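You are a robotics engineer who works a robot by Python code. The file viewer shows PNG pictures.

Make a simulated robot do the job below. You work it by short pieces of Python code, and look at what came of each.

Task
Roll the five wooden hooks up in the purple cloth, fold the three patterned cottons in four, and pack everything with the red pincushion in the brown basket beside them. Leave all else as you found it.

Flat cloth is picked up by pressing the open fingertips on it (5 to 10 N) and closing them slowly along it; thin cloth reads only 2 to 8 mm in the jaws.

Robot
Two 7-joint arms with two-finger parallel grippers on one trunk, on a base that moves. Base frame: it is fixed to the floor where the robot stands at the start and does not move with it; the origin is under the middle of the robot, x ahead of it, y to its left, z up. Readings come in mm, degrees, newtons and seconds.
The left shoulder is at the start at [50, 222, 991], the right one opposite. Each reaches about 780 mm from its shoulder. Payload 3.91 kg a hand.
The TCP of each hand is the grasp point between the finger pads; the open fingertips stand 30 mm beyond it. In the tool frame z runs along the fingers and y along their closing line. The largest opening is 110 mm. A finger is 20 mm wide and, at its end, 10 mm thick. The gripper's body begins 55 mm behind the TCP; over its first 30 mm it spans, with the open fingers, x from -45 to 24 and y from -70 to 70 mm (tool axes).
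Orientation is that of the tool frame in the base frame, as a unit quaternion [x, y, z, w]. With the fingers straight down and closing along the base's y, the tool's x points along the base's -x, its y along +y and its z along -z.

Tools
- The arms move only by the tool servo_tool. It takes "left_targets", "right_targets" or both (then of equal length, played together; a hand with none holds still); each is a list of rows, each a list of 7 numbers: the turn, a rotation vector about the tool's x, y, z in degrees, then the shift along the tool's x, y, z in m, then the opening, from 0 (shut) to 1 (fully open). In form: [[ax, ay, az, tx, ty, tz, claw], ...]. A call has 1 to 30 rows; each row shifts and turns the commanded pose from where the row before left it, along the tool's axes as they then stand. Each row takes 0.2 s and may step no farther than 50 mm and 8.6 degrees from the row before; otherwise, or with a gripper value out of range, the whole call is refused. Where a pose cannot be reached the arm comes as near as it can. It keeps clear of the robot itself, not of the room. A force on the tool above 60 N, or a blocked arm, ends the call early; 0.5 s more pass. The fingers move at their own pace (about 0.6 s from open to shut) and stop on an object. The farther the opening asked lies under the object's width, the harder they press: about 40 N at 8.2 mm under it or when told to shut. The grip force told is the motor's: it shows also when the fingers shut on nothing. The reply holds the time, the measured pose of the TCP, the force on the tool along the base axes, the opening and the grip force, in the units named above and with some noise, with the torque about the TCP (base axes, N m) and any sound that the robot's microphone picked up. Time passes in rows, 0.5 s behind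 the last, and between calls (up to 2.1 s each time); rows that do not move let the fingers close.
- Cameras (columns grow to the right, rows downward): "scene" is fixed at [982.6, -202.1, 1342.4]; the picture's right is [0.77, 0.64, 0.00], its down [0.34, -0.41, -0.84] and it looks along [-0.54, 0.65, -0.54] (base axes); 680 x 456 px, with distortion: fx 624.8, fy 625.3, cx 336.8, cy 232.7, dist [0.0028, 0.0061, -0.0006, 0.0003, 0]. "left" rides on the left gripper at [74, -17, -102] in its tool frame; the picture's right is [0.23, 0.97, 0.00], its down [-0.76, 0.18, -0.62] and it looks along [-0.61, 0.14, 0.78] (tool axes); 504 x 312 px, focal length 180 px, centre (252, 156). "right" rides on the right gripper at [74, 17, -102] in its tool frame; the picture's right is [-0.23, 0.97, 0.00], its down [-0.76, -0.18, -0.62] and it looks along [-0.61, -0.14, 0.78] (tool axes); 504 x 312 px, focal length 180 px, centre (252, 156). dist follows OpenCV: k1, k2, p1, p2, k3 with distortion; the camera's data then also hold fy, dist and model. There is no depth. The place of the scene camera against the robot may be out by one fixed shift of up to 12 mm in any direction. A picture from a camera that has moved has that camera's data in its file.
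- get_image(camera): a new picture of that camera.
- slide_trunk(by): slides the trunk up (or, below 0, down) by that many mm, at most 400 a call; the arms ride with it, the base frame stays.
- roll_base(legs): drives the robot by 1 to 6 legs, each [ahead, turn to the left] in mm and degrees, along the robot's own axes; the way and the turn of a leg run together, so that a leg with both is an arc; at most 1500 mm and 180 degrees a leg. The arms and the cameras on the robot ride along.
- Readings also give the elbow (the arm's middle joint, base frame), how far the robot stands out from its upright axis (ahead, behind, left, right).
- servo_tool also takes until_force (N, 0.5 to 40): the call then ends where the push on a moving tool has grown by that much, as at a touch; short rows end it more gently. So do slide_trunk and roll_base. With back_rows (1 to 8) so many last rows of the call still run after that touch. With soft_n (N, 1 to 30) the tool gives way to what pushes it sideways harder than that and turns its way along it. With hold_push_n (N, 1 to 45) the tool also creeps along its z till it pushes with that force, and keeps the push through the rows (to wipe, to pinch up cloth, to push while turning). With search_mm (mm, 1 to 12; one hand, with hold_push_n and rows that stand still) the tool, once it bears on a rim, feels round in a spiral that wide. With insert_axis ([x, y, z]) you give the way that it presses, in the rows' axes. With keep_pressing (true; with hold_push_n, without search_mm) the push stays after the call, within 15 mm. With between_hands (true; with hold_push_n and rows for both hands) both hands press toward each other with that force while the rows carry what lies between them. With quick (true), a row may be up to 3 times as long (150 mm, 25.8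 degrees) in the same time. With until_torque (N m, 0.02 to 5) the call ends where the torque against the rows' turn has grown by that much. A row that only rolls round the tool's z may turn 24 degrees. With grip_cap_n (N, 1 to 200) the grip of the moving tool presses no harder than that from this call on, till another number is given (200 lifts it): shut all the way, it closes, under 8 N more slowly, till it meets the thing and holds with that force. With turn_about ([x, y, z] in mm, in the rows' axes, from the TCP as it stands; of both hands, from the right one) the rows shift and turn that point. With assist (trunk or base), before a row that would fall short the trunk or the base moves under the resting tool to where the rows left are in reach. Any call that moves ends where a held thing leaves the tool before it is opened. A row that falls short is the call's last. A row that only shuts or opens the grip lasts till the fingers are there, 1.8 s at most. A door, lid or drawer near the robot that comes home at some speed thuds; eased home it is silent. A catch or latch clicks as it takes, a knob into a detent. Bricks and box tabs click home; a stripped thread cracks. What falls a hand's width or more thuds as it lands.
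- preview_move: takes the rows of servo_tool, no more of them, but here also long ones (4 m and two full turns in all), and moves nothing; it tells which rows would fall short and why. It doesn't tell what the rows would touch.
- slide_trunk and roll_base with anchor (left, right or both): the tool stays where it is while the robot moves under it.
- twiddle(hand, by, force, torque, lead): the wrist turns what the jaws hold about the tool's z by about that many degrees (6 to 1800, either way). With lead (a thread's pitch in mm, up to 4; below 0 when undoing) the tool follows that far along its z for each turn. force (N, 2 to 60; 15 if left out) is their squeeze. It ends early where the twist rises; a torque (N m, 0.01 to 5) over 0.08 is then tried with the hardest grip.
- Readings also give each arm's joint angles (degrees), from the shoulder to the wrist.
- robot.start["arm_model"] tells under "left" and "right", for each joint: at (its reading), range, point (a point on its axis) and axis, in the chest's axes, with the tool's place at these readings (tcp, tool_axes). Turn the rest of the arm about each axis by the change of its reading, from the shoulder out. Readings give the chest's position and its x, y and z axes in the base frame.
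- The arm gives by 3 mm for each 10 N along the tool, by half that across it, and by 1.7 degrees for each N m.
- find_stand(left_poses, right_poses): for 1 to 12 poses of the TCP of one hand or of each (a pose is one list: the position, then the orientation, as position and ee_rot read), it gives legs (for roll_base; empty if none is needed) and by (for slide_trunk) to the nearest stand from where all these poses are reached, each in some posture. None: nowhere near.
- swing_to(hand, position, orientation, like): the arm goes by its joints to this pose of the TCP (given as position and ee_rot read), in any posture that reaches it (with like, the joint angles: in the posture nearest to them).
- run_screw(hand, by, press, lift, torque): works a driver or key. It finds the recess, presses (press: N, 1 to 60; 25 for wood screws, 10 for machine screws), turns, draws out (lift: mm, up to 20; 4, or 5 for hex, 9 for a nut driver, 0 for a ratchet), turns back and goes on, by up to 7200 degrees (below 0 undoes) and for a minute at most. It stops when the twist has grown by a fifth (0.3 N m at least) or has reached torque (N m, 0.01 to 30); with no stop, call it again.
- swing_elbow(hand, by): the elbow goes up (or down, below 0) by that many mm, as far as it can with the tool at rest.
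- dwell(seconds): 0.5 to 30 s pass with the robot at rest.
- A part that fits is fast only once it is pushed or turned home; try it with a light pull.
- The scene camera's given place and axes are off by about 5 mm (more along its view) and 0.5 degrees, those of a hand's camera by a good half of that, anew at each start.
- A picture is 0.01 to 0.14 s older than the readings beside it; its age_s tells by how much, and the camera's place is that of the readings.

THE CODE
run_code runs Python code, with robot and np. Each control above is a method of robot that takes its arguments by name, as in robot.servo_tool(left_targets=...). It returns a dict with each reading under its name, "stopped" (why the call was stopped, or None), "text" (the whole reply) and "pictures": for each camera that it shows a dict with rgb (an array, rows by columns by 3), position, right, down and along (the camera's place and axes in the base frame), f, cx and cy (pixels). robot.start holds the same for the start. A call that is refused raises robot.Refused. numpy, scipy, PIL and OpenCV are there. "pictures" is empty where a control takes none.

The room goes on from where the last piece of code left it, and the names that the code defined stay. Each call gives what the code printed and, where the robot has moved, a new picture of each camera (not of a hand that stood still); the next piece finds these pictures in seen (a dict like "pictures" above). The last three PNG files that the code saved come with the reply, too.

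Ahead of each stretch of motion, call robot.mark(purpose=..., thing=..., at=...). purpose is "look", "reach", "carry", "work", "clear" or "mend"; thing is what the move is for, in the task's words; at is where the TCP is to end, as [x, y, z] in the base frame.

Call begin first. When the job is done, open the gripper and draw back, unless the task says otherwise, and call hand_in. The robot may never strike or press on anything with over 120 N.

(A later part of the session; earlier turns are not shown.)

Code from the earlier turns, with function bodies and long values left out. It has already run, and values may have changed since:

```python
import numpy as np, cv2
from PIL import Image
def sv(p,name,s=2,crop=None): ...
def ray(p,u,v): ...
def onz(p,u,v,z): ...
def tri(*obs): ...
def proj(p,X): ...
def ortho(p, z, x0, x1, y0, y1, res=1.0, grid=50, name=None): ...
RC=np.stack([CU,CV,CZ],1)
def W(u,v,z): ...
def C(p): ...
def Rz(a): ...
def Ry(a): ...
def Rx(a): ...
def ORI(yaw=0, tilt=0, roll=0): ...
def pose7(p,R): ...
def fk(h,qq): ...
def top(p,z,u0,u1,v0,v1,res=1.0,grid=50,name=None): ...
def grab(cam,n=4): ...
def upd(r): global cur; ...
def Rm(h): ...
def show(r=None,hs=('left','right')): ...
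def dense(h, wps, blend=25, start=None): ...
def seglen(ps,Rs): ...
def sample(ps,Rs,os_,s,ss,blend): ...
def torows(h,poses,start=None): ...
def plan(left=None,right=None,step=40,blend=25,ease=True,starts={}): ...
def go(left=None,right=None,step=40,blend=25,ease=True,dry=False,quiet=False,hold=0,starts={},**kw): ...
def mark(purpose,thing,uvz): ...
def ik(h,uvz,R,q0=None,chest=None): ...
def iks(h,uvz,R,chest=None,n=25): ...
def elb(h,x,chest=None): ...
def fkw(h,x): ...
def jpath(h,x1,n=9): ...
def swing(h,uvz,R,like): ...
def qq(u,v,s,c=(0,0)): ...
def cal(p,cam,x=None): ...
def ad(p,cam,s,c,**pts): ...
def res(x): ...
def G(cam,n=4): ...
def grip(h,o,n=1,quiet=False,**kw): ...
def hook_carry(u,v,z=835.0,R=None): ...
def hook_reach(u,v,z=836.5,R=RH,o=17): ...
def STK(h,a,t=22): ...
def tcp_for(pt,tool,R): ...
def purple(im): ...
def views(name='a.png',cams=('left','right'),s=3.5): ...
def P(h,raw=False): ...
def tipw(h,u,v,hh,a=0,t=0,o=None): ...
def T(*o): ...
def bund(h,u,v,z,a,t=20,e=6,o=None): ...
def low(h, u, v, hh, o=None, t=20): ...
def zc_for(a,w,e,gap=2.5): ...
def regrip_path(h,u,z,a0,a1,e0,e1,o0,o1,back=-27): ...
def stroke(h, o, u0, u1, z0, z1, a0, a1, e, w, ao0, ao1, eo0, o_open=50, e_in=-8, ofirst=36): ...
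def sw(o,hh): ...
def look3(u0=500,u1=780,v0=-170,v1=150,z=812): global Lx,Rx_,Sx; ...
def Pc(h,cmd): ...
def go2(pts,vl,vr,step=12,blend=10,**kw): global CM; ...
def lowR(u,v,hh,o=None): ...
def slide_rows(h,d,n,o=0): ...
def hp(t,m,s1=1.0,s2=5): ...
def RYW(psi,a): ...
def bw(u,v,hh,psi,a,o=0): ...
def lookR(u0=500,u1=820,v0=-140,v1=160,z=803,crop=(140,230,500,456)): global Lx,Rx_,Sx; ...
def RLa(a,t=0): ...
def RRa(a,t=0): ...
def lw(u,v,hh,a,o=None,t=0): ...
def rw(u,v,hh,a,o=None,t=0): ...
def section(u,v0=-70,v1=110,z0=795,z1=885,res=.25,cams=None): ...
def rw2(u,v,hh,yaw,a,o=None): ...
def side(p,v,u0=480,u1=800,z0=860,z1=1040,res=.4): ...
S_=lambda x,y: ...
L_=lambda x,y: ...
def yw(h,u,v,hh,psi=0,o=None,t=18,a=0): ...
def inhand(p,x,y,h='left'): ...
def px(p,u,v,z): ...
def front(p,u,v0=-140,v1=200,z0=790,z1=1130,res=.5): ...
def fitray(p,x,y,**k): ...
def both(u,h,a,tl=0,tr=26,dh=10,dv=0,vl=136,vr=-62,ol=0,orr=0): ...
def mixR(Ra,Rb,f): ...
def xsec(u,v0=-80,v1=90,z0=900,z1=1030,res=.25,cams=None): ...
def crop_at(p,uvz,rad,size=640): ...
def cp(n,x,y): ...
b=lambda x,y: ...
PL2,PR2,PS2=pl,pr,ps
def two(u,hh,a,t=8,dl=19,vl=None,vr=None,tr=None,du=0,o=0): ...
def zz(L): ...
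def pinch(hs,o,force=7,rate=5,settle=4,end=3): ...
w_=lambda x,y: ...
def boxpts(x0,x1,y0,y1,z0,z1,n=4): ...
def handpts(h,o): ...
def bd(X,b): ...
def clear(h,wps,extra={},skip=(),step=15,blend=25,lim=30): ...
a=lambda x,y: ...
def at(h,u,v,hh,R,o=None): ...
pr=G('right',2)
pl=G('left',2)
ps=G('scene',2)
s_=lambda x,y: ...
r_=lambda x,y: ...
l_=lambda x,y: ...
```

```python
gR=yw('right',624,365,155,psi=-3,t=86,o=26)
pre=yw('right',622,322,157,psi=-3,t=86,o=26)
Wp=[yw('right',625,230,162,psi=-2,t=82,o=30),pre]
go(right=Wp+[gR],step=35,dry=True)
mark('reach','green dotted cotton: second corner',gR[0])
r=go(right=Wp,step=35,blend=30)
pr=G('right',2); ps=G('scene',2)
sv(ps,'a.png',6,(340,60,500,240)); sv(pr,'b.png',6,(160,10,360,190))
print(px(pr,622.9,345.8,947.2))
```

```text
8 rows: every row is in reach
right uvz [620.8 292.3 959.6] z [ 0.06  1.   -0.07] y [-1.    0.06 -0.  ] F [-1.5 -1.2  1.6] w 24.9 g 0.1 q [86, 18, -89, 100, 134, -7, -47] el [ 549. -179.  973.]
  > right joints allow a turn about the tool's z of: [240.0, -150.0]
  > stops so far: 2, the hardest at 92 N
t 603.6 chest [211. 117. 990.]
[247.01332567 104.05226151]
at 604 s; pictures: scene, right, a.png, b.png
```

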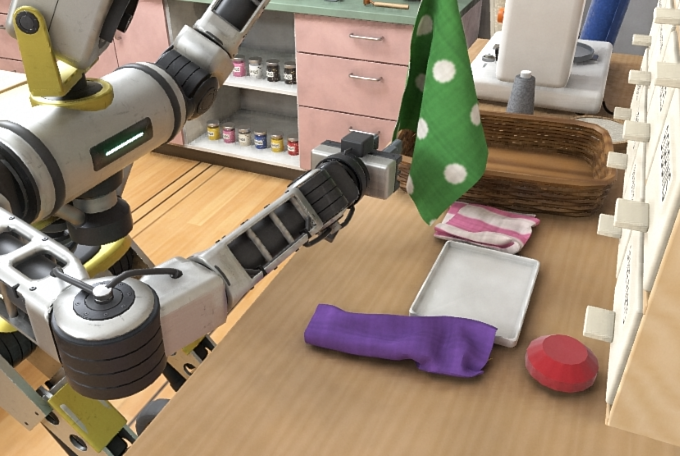

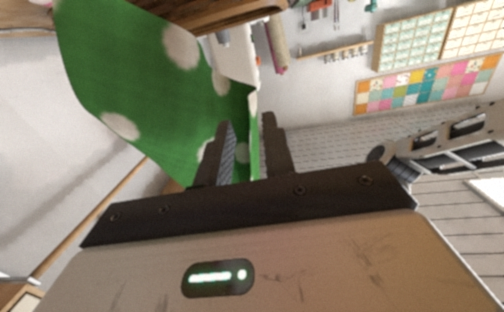

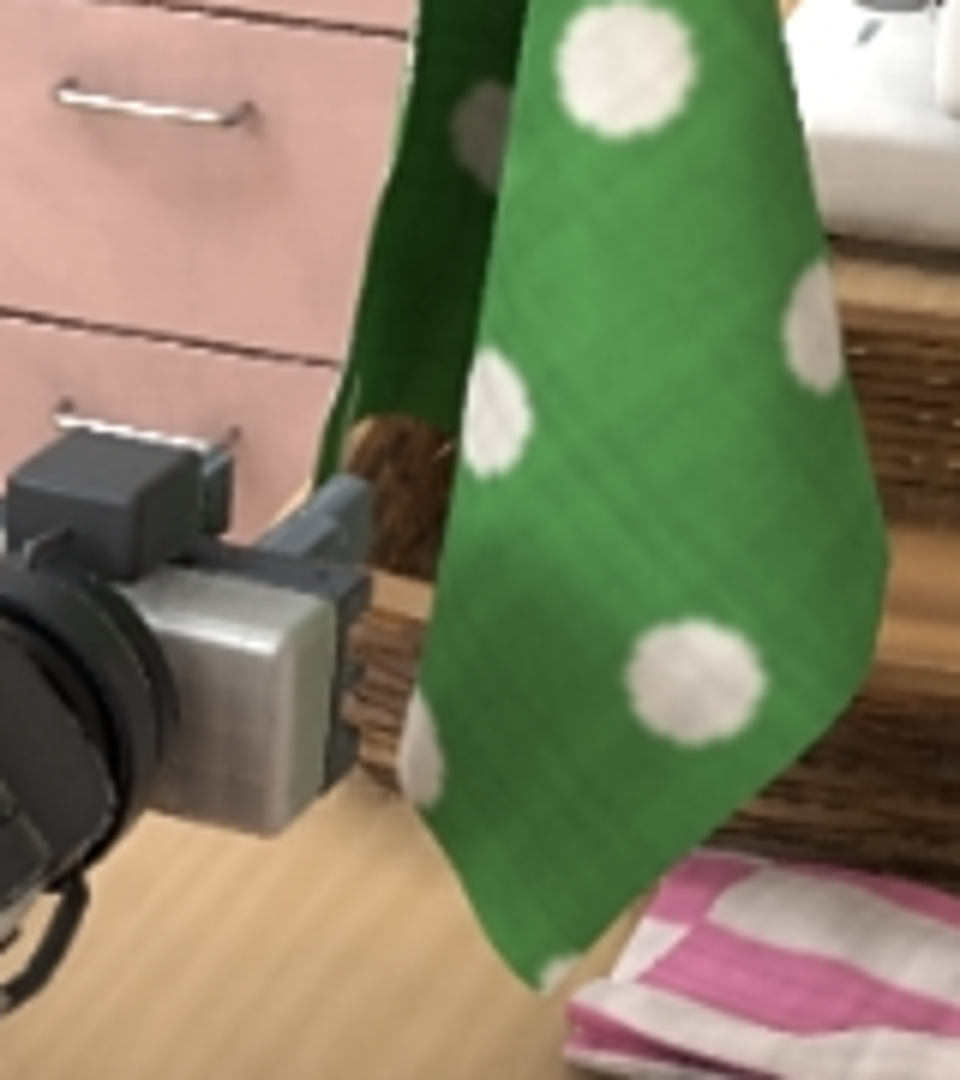

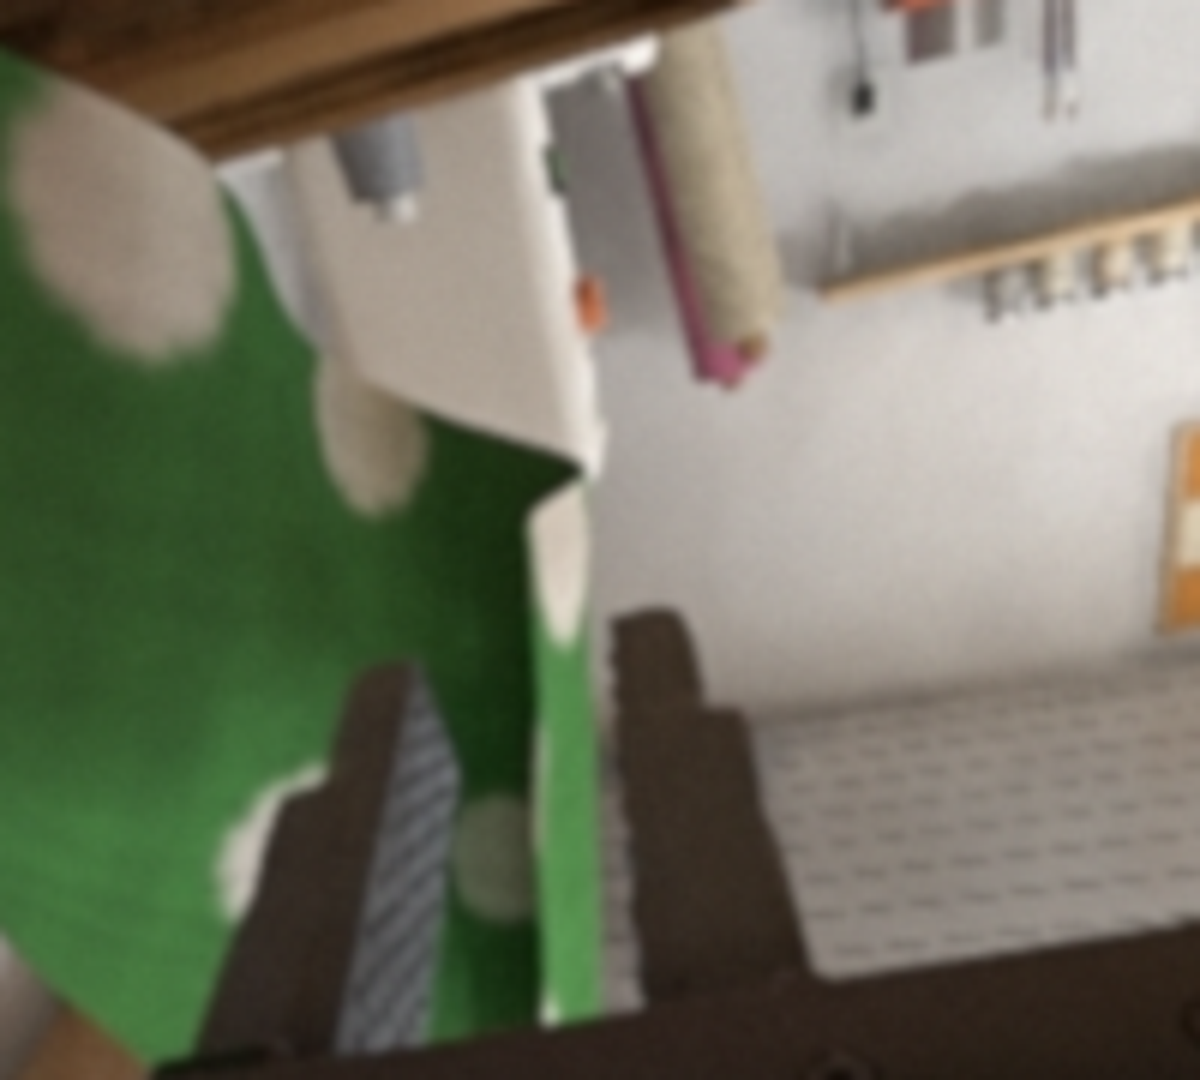

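```python
pr2,ps2=pr,ps
r2=lambda x,y:(pr2,)+qq(x,y,6,(160,10))
sB=(PS2,)+qq(262,720,5,(340,0))
print('B',T(sB,r2(529,518)))
for z in (940,945,950): print(z,fitray(*r2(529,518),z=z),fitray(*r2(585,475),z=z))
print('bend',T((ps2,)+qq(352,430,6,(340,60)),r2(585,475)))
print('dot',T((ps2,)+qq(490,135,6,(340,60)),r2(500,858)), T((ps2,)+qq(500,410,6,(340,60)),r2(275,850)))
```

```text
B (array([620.9, 353.7, 943. ]), [1.1, 1.1])
940 [620.4 344.9 940. ] [612.8 361.9 940. ]
945 [623.2 362.8 945. ] [614.8 381.7 945. ]
950 [626.1 380.7 950. ] [616.8 401.5 950. ]
bend (array([616.2, 393. , 947.7]), [0.3, 0.3])
dot (array([ 650.2,  391.6, 1029. ]), [2.9, 2.9]) (array([672.4, 334.4, 983.5]), [1.9, 1.9])
at 604 s; pictures: none, as the robot has not moved
```

```python
gR=yw('right',620,373,153,psi=0,t=88,o=24)
r=go(right=[gR],step=20)
pr=G('right',1); sv(pr,'b.png',6,(160,60,360,190))
r=grip('right',0,2)
pr=G('right',2); sv(pr,'c.png',6,(160,60,360,190))
```

```text
right uvz [619.6 342.9 954.5] z [-0.01  1.   -0.03] y [-1.   -0.01  0.  ] F [-1.8 -1.4  0.5] w 24.9 g 0.1 q [79, 8, -82, 89, 131, -13, -52] el [ 553. -126.  935.]
  > right joints allow a turn about the tool's z of: [250.0, -140.0]
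  > stops so far: 2, the hardest at 92 N
t 605.2 chest [211. 117. 990.]
right uvz [619.6 342.9 954.6] z [-0.01  1.   -0.03] y [-1.   -0.01  0.  ] F [-1.8 -1.5  0.3] w 1.7 g 39.9 q [79, 8, -82, 89, 131, -13, -52] el [ 553. -126.  936.]
  > right joints allow a turn about the tool's z of: [250.0, -140.0]
  > stops so far: 2, the hardest at 92 N
t 605.9 chest [211. 117. 990.]
at 606 s; pictures: scene, right, b.png, c.png
```

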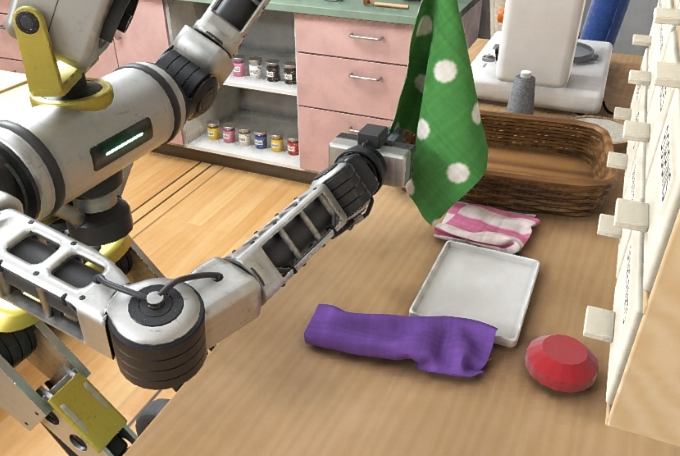

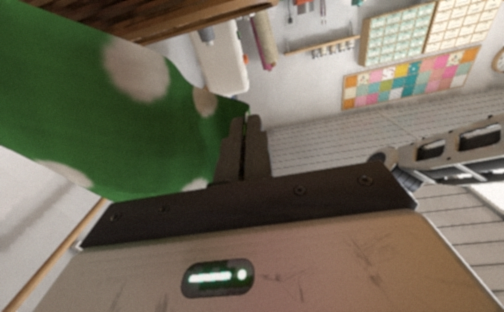

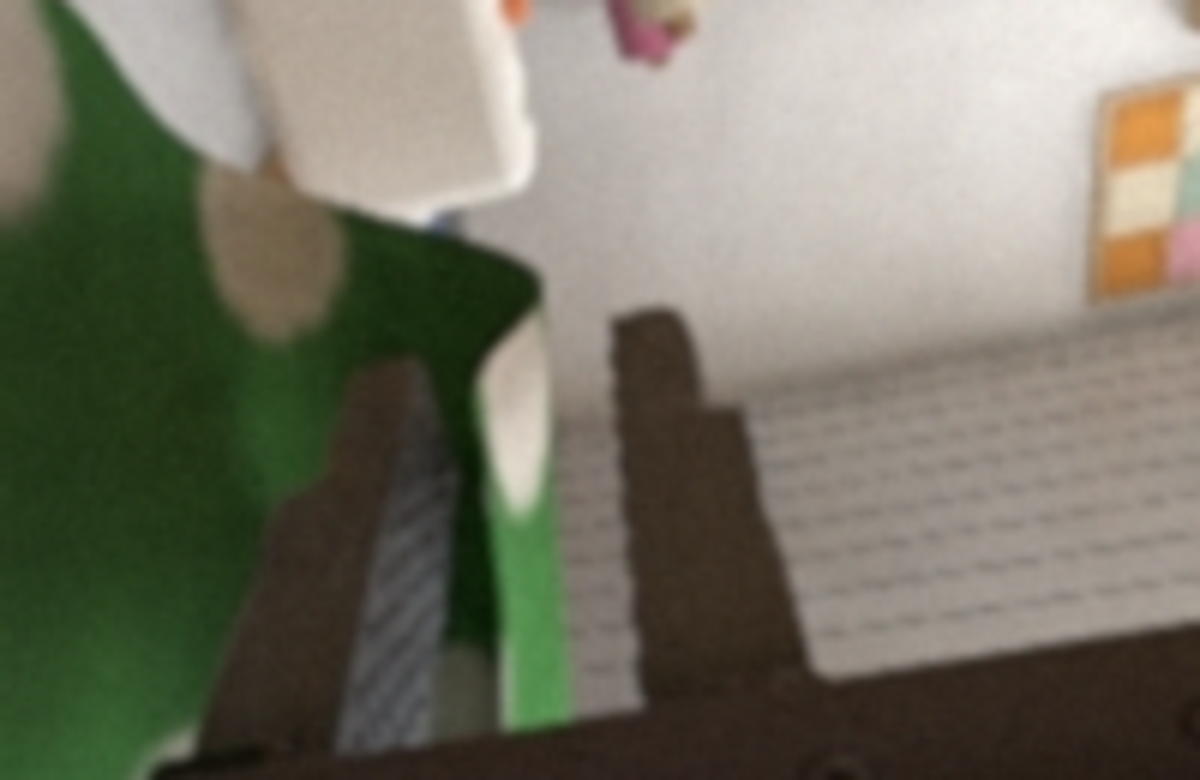

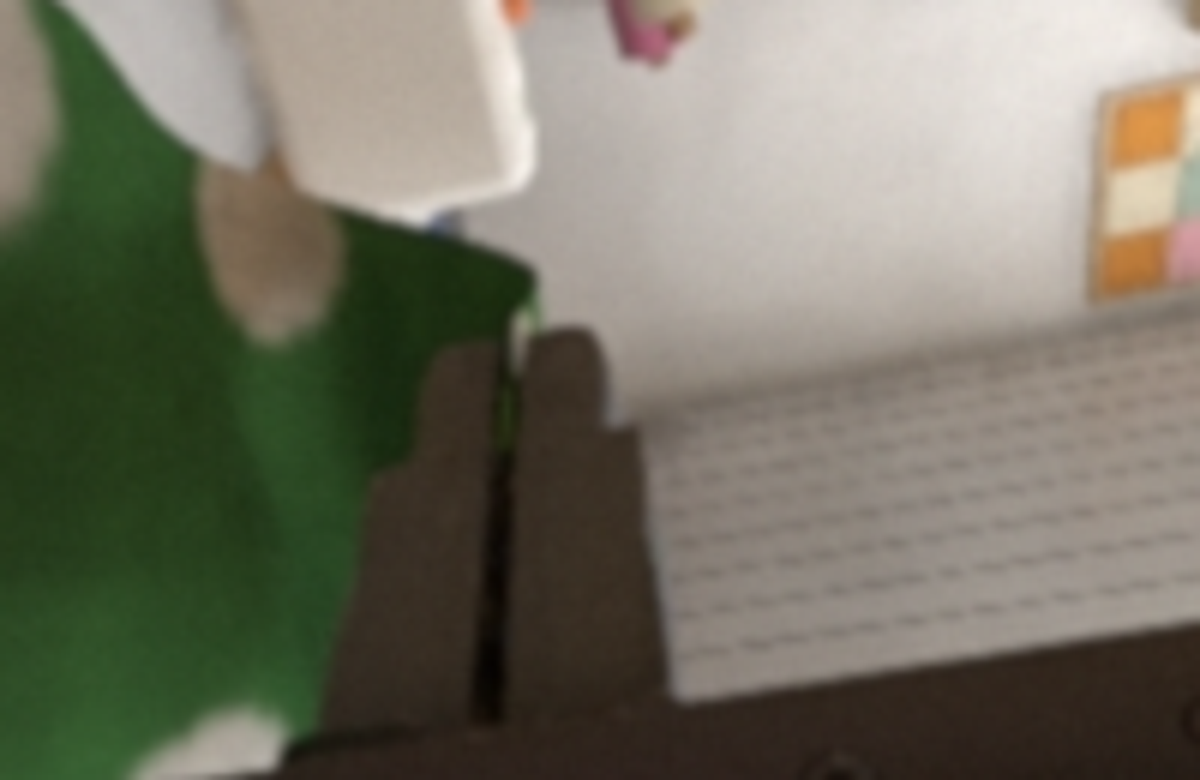

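```python
Lw=[yw('left',625,385,392,t=-18,a=-55,o=0),yw('left',570,395,360,t=-2,a=-36,o=0),yw('left',525,396,300,t=10,a=-16,o=0),yw('left',498,395,265,t=13,a=-4,o=0)]
Rw=[yw('right',595,290,192,t=70,o=0),yw('right',555,210,238,t=45,a=-2,o=0),yw('right',520,168,266,t=24,a=-4,o=0),yw('right',498,157,265,t=15,a=-4,o=0)]
r=go(left=Lw,right=Rw,step=28,blend=30,dry=True)
pp=plan(Lw,Rw,28,30)
tip=lambda x:np.array(x[0])+(RC.T@x[1])[:,2]*30
print([round(float(np.linalg.norm(tip(a)-tip(b)))) for a,b in zip(pp['left'],pp['right'])])
```

```text
17 rows: every row is in reach
[235, 228, 224, 221, 218, 215, 214, 216, 219, 220, 220, 222, 225, 229, 233, 236, 238]
at 606 s; pictures: scene
```

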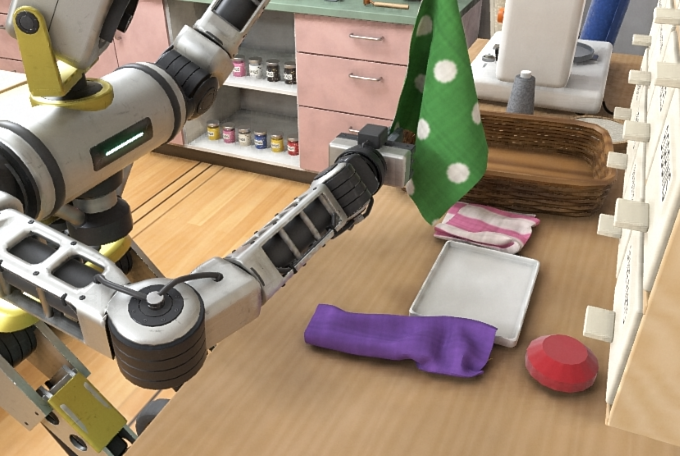

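```python
GL,GR=Lw,Rw
mark('work','green dotted cotton: spread',Lw[-1][0])
r=go(left=Lw,right=Rw,step=28,blend=30,hold=3)
pr=G('right',1); pl=G('left',1); ps=G('scene',1)
sv(ps,'a.png',4,(200,0,420,290)); sv(pl,'b.png',4,(130,0,370,200)); sv(pr,'c.png',4,(130,0,370,200))
```

```text
left uvz [ 495.8  402.  1095.7] z [ 0.07 -0.22 -0.97] y [ 1.   -0.    0.07] F [-0.5 -0.8 -0.6] w 1.7 g 40.4 q [150, 68, -99, 107, 135, -114, -37] el [ 330.  608. 1100.]
right uvz [ 495.6  150.1 1095.1] z [ 0.07  0.25 -0.96] y [-1.    0.01 -0.07] F [-1.   0.3 -0.3] w 1.7 g 40.3 q [144, 18, -92, 97, 141, -82, -8] el [ 431. -177. 1224.]
  > left joints allow a turn about the tool's z of: [130.0, -210.0]
  > right joints allow a turn about the tool's z of: [200.0, -180.0]
  > stops so far: 2, the hardest at 92 N
t 610.0 chest [211. 117. 990.]
at 610 s; pictures: scene, right, left, a.png, b.png, c.png
```

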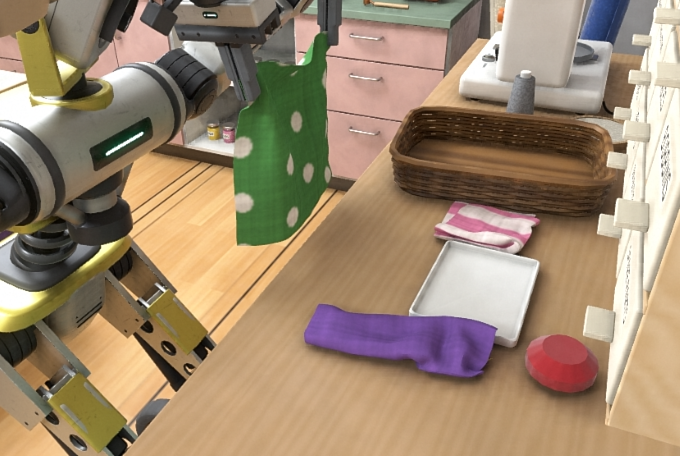

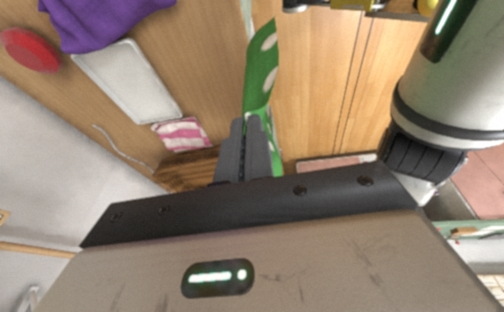

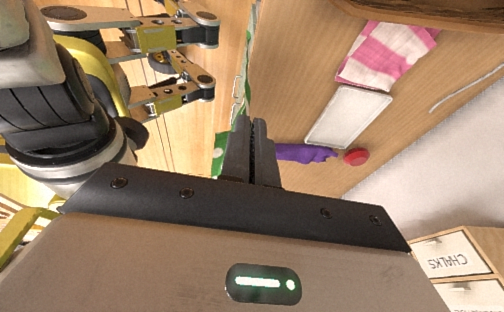

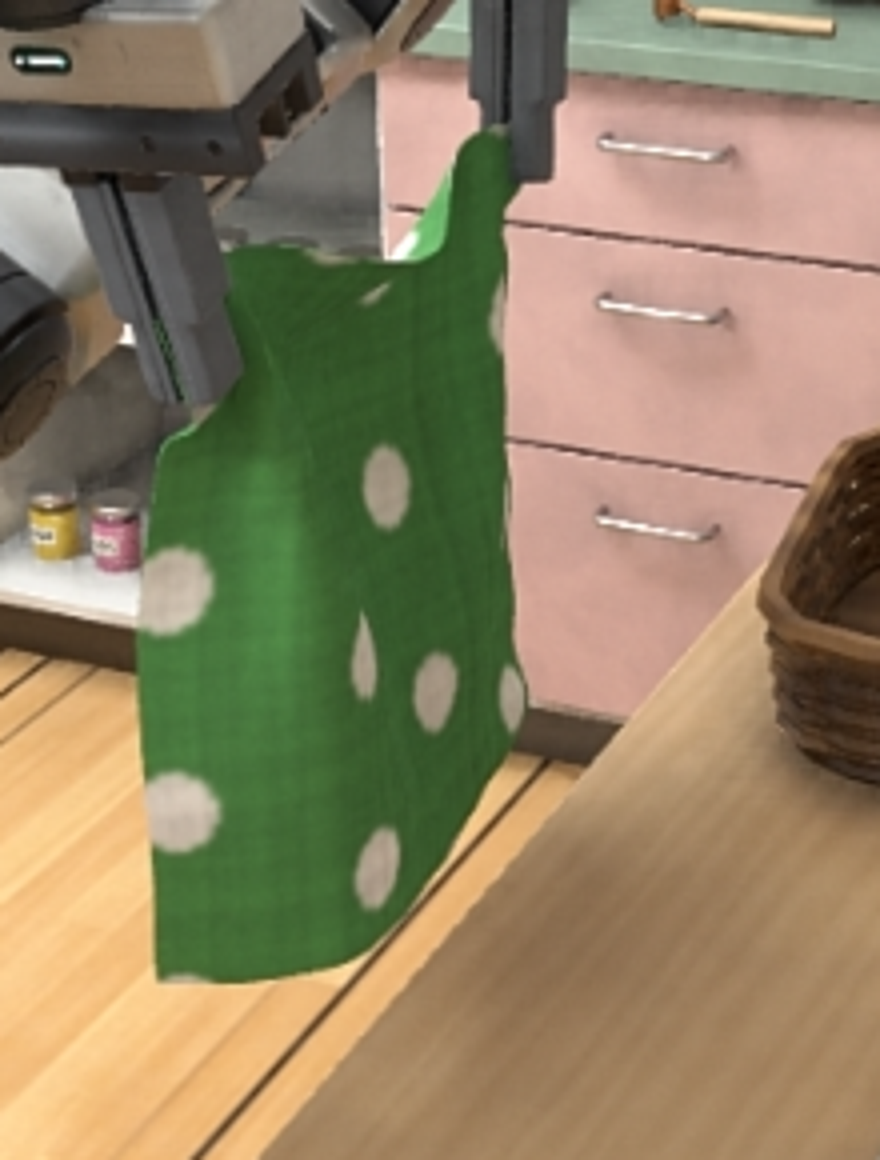

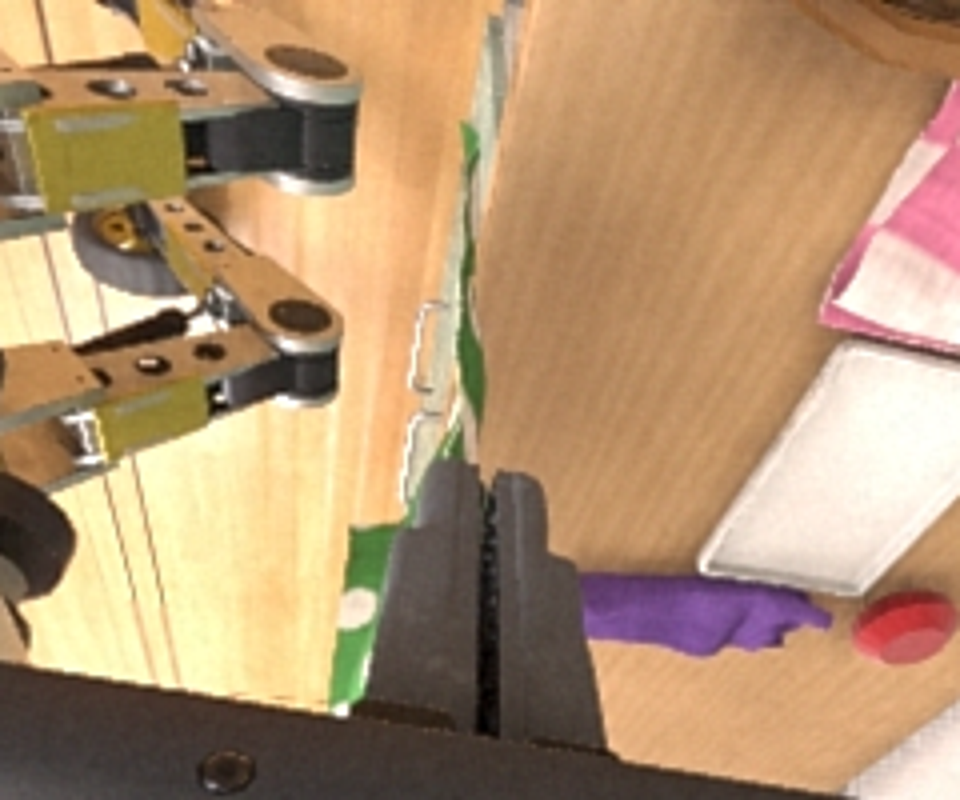

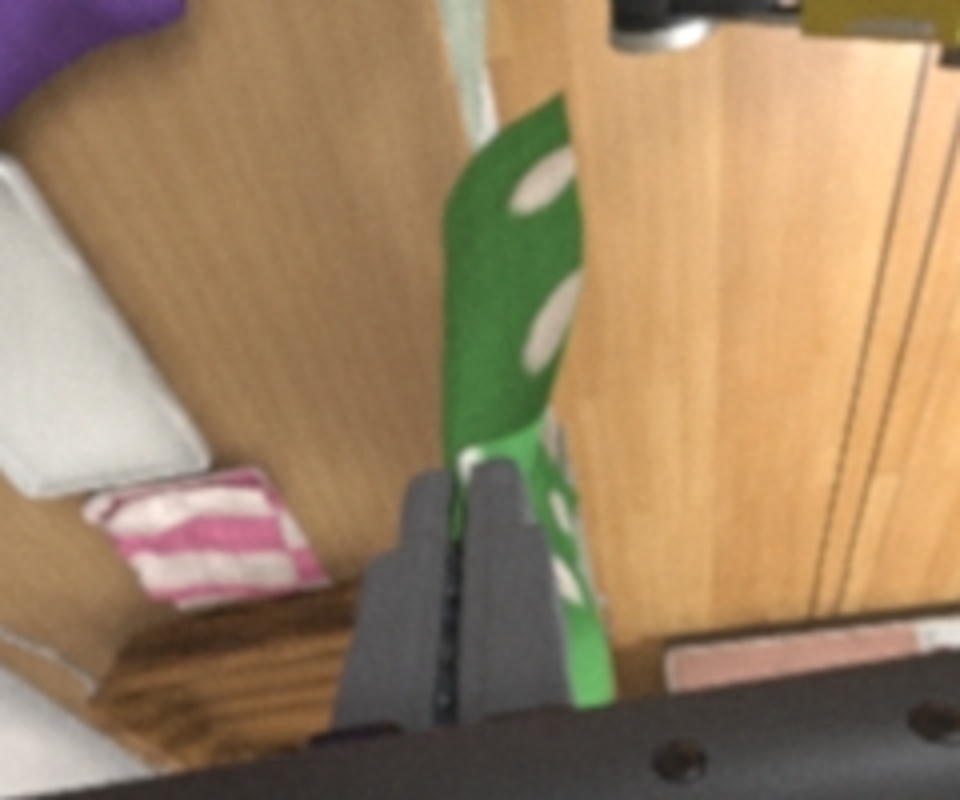

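```python
s_=lambda x,y:(ps,)+qq(x,y,4,(200,0)); l_=lambda x,y:(pl,)+qq(x,y,4,(130,0)); r_=lambda x,y:(pr,)+qq(x,y,4,(130,0))
print('C',T(s_(157,980),r_(563,92),l_(350,527)),'D',T(s_(525,730),l_(463,122)),'sag',fitray(*s_(400,262),u=520))
Lw=[yw('left',494,399,245,t=8,a=-3,o=0),yw('left',492,400,205,t=5,a=-2,o=0)]
Rw=[yw('right',494,151,245,t=7,a=-3,o=0),yw('right',492,150,205,t=2,a=-2,o=0)]
r=go(left=Lw,right=Rw,step=18,blend=15,dry=True)
```

```text
C (array([464.4, 160.1, 840.5]), [4.5, 5.0, 0.7]) D (array([496.7, 393.9, 833.8]), [4.2, 4.2]) sag [ 520.   252.3 1079.7]
6 rows: every row is in reach
at 612 s; pictures: scene
```

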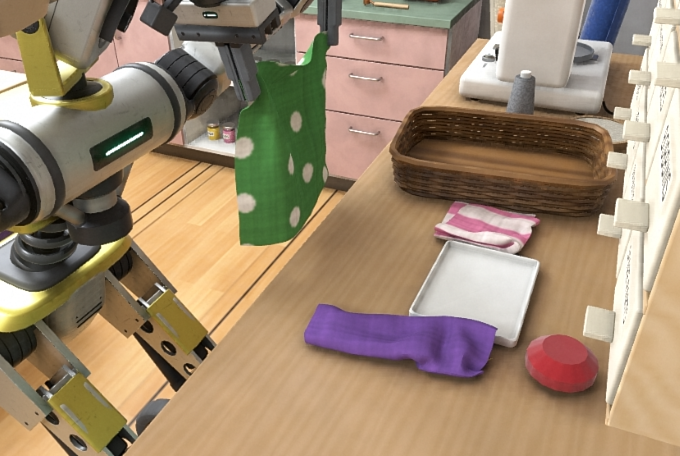

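```python
mark('work','green dotted cotton: hang it over the counter edge',Lw[-1][0])
r=go(left=Lw,right=Rw,step=18,blend=15,hold=2)
pr=G('right',1); pl=G('left',1); ps=G('scene',1)
sv(ps,'a.png',4,(200,20,420,320))
```

```text
left uvz [ 490.8  402.4 1035.6] z [ 0.03 -0.09 -1.  ] y [ 1.   -0.    0.03] F [0.1 0.6 1. ] w 1.7 g 39.7 q [148, 72, -104, 119, 130, -111, -35] el [ 325.  614. 1084.]
right uvz [ 490.7  148.5 1035.8] z [ 0.04  0.04 -1.  ] y [-1.   -0.01 -0.04] F [-1.8 -0.4 -1.4] w 1.7 g 40.3 q [142, 11, -96, 100, 139, -85, -6] el [ 443. -144. 1224.]
  > left joints allow a turn about the tool's z of: [140.0, -210.0]
  > right joints allow a turn about the tool's z of: [200.0, -180.0]
  > stops so far: 2, the hardest at 92 N
t 613.9 chest [211. 117. 991.]
at 614 s; pictures: scene, right, left, a.png
```

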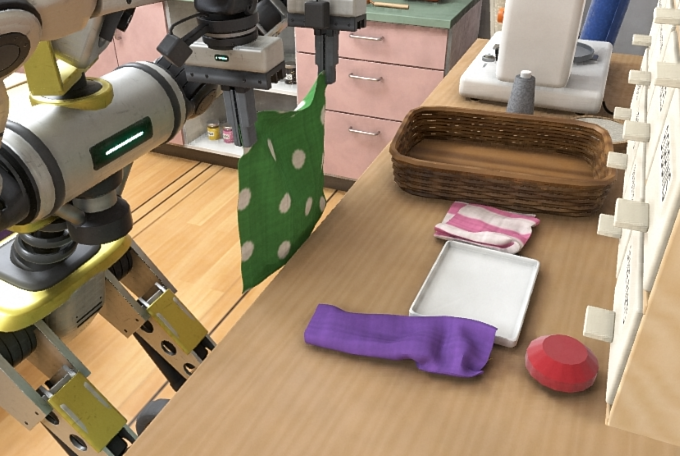

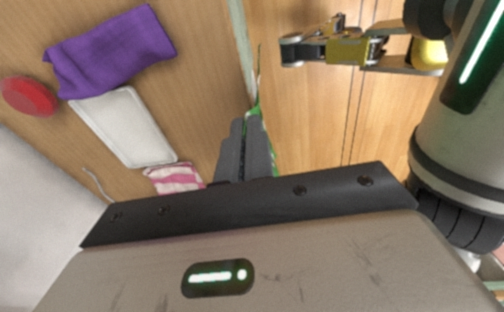

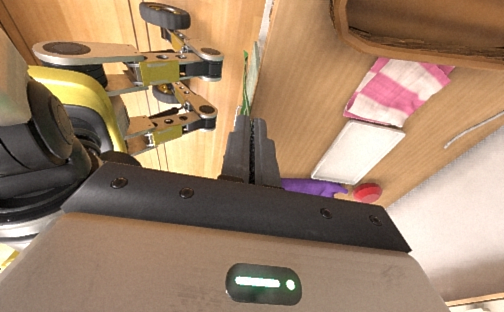

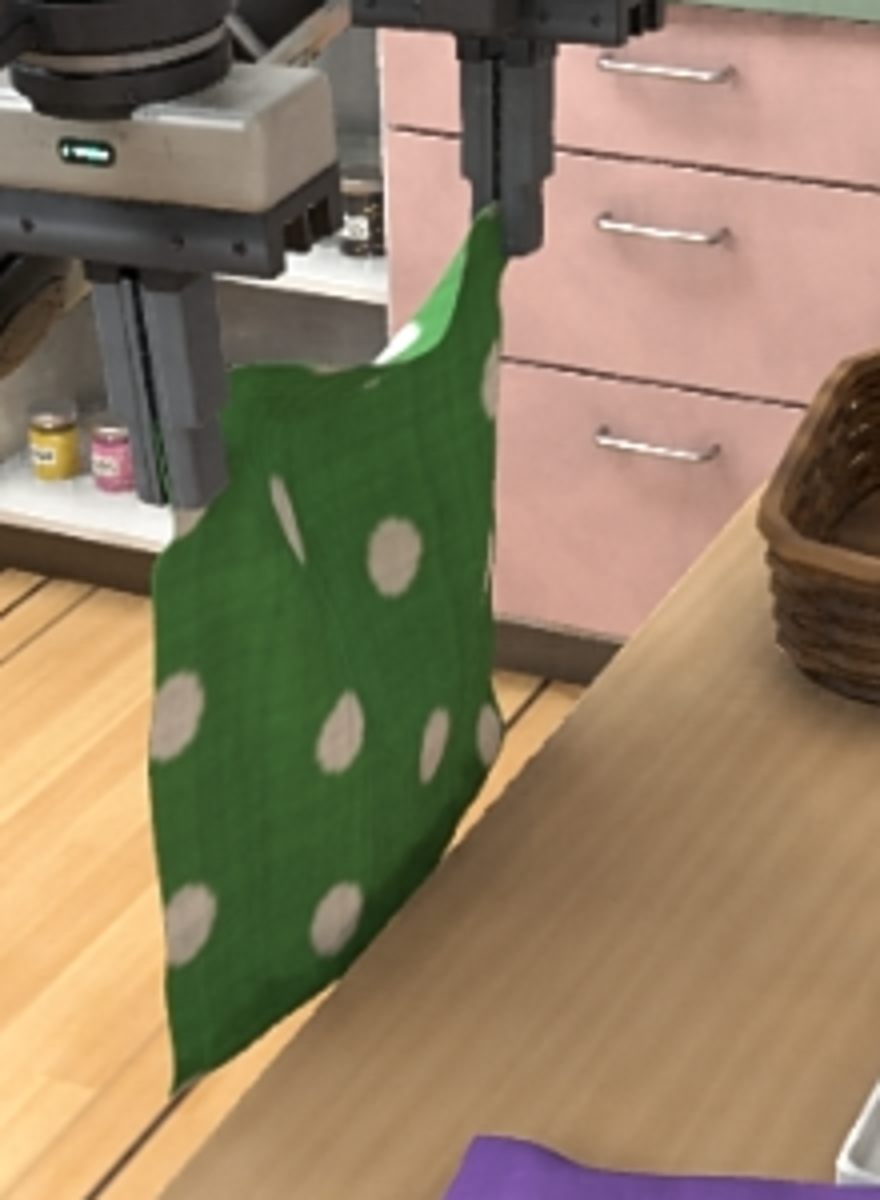

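```python
P2=[(555,195),(640,145),(700,110),(724,100)]
Lw=[yw('left',u,406,hh,t=3,o=0) for u,hh in P2]; Rw=[yw('right',u,150,hh,t=2,o=0) for u,hh in P2]
go(left=Lw,right=Rw,step=25,blend=30,dry=True)
mark('work','green dotted cotton: lay its lower half flat',Lw[-1][0])
r=go(left=Lw,right=Rw,step=25,blend=30)
pr=G('right',3); pl=G('left',3); ps=G('scene',3)
sv(ps,'a.png',4,(260,120,560,340))
Image.fromarray(np.hstack([top(x,803,490,770,100,440,0.55,20) for x in (pl,pr,ps)])).save('b.png')
```

```text
12 rows: every row is in reach
left uvz [725.1 407.9 932.1] z [ 0.01 -0.05 -1.  ] y [1.   0.   0.01] F [-0.6 -1.3  0.4] w 1.7 g 40.2 q [119, 45, -112, 76, 112, -93, -62] el [ 461.  535. 1094.]
right uvz [723.5 148.2 930.2] z [ 0.    0.03 -1.  ] y [-1.  0. -0.] F [-1.7 -0.2  0.1] w 1.7 g 40.0 q [116, -3, -111, 54, 125, -88, -38] el [ 530.  -72. 1114.]
  > left joints allow a turn about the tool's z of: [110.0, -240.0]
  > right joints allow a turn about the tool's z of: [220.0, -130.0]
  > stops so far: 2, the hardest at 92 N
t 617.4 chest [211. 117. 991.]
at 618 s; pictures: scene, right, left, a.png, b.png
```

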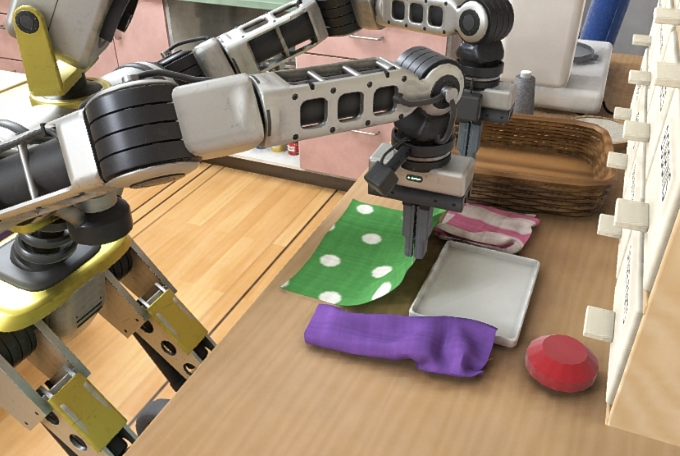

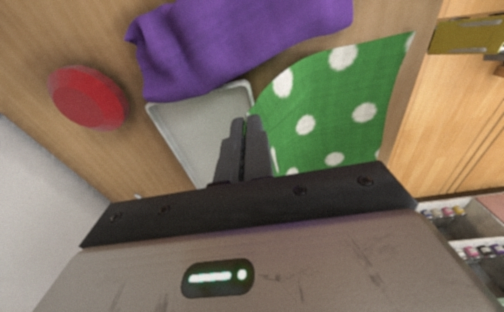

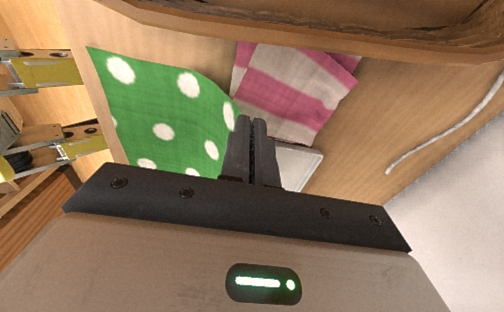

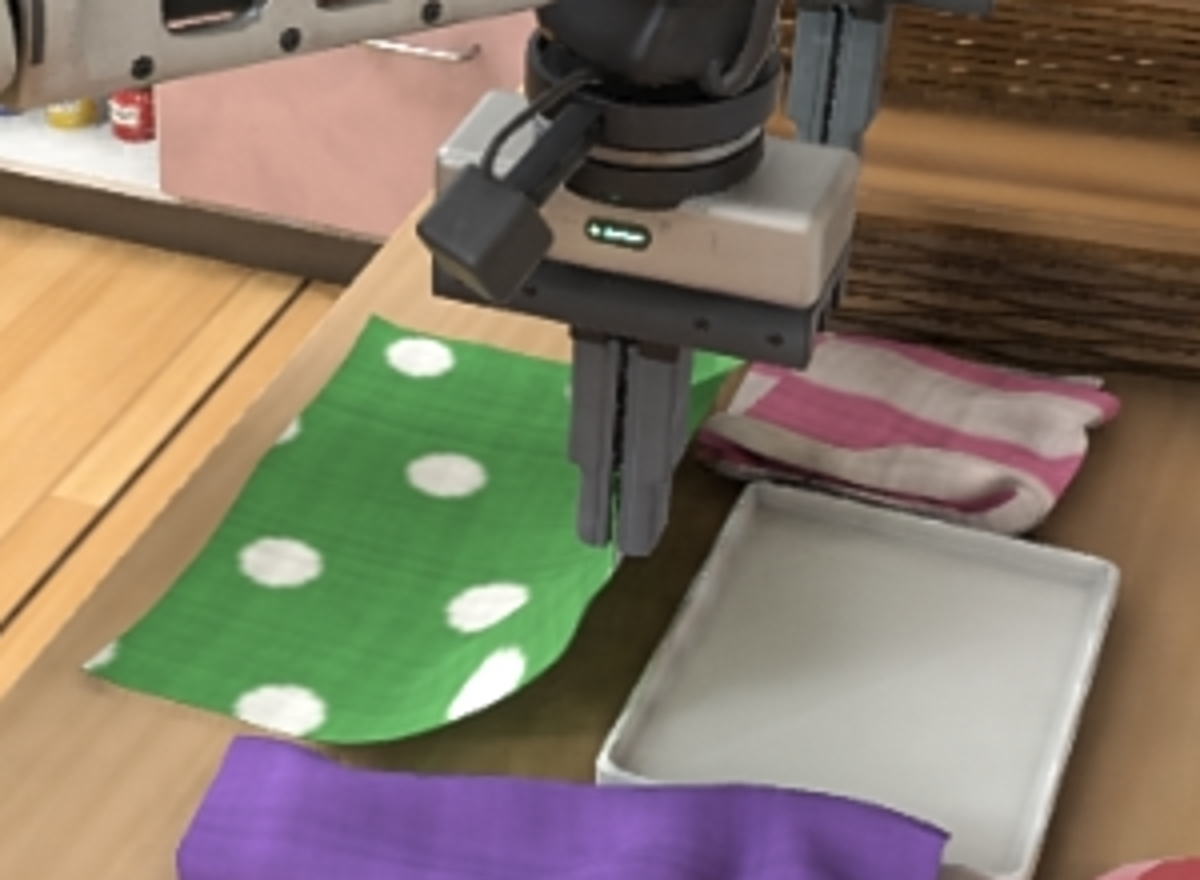

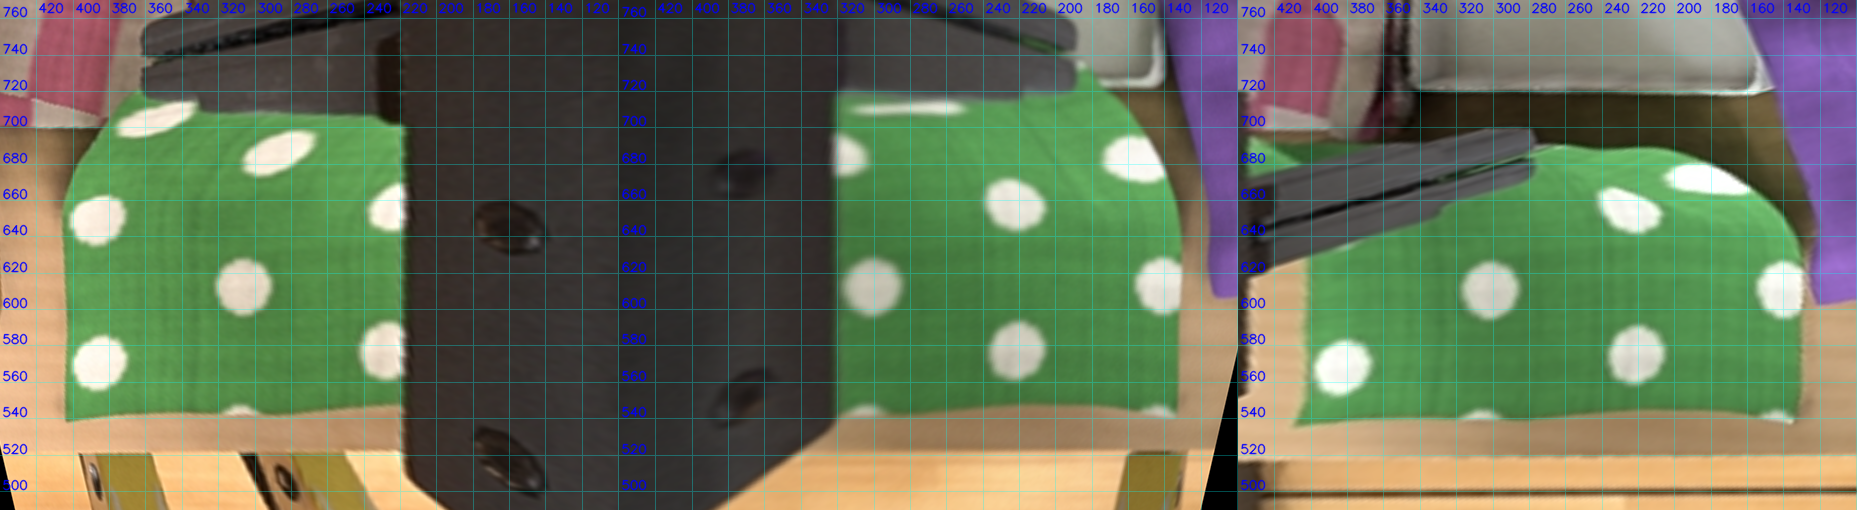

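```python
P3=[(695,101,-4,.15),(664,98,-9,.3),(617,71,-13,.55),(583,37,-11,.8),(562,10,-6,1)]
Lw=[yw('left',u,406-10*f,hh,o=0,t=3,a=a_) for u,hh,a_,f in P3]
Rw=[yw('right',u-1,150-8*f,hh,o=0,t=3,a=a_) for u,hh,a_,f in P3]
go(left=Lw,right=Rw,step=20,blend=20,dry=True)
mark('work','green dotted cotton: first fold',Lw[-1][0])
r=go(left=Lw,right=Rw,step=20,blend=20)
pr=G('right',3); pl=G('left',3); ps=G('scene',3)
sv(ps,'a.png',5,(240,150,480,340))
Image.fromarray(np.hstack([top(x,803,490,770,100,440,0.55,20) for x in (pl,pr,ps)])).save('b.png')
```

```text
12 rows: every row is in reach
left uvz [557.5 397.9 841.1] z [ 0.11 -0.06 -0.99] y [0.99 0.   0.11] F [-0.  -1.5  0.6] w 1.7 g 39.5 q [126, 75, -120, 129, 97, -82, -38] el [ 343.  622. 1036.]
right uvz [558.1 140.8 841.9] z [ 0.1   0.05 -0.99] y [-0.99  0.   -0.1 ] F [-1.2 -1.  -0.2] w 1.7 g 39.9 q [126, 7, -116, 110, 114, -59, 0] el [ 507. -127. 1157.]
  > left joints allow a turn about the tool's z of: [130.0, -210.0]
  > right joints allow a turn about the tool's z of: [200.0, -170.0]
  > stops so far: 2, the hardest at 92 N
t 620.4 chest [211. 117. 990.]
at 620 s; pictures: scene, right, left, a.png, b.png
```

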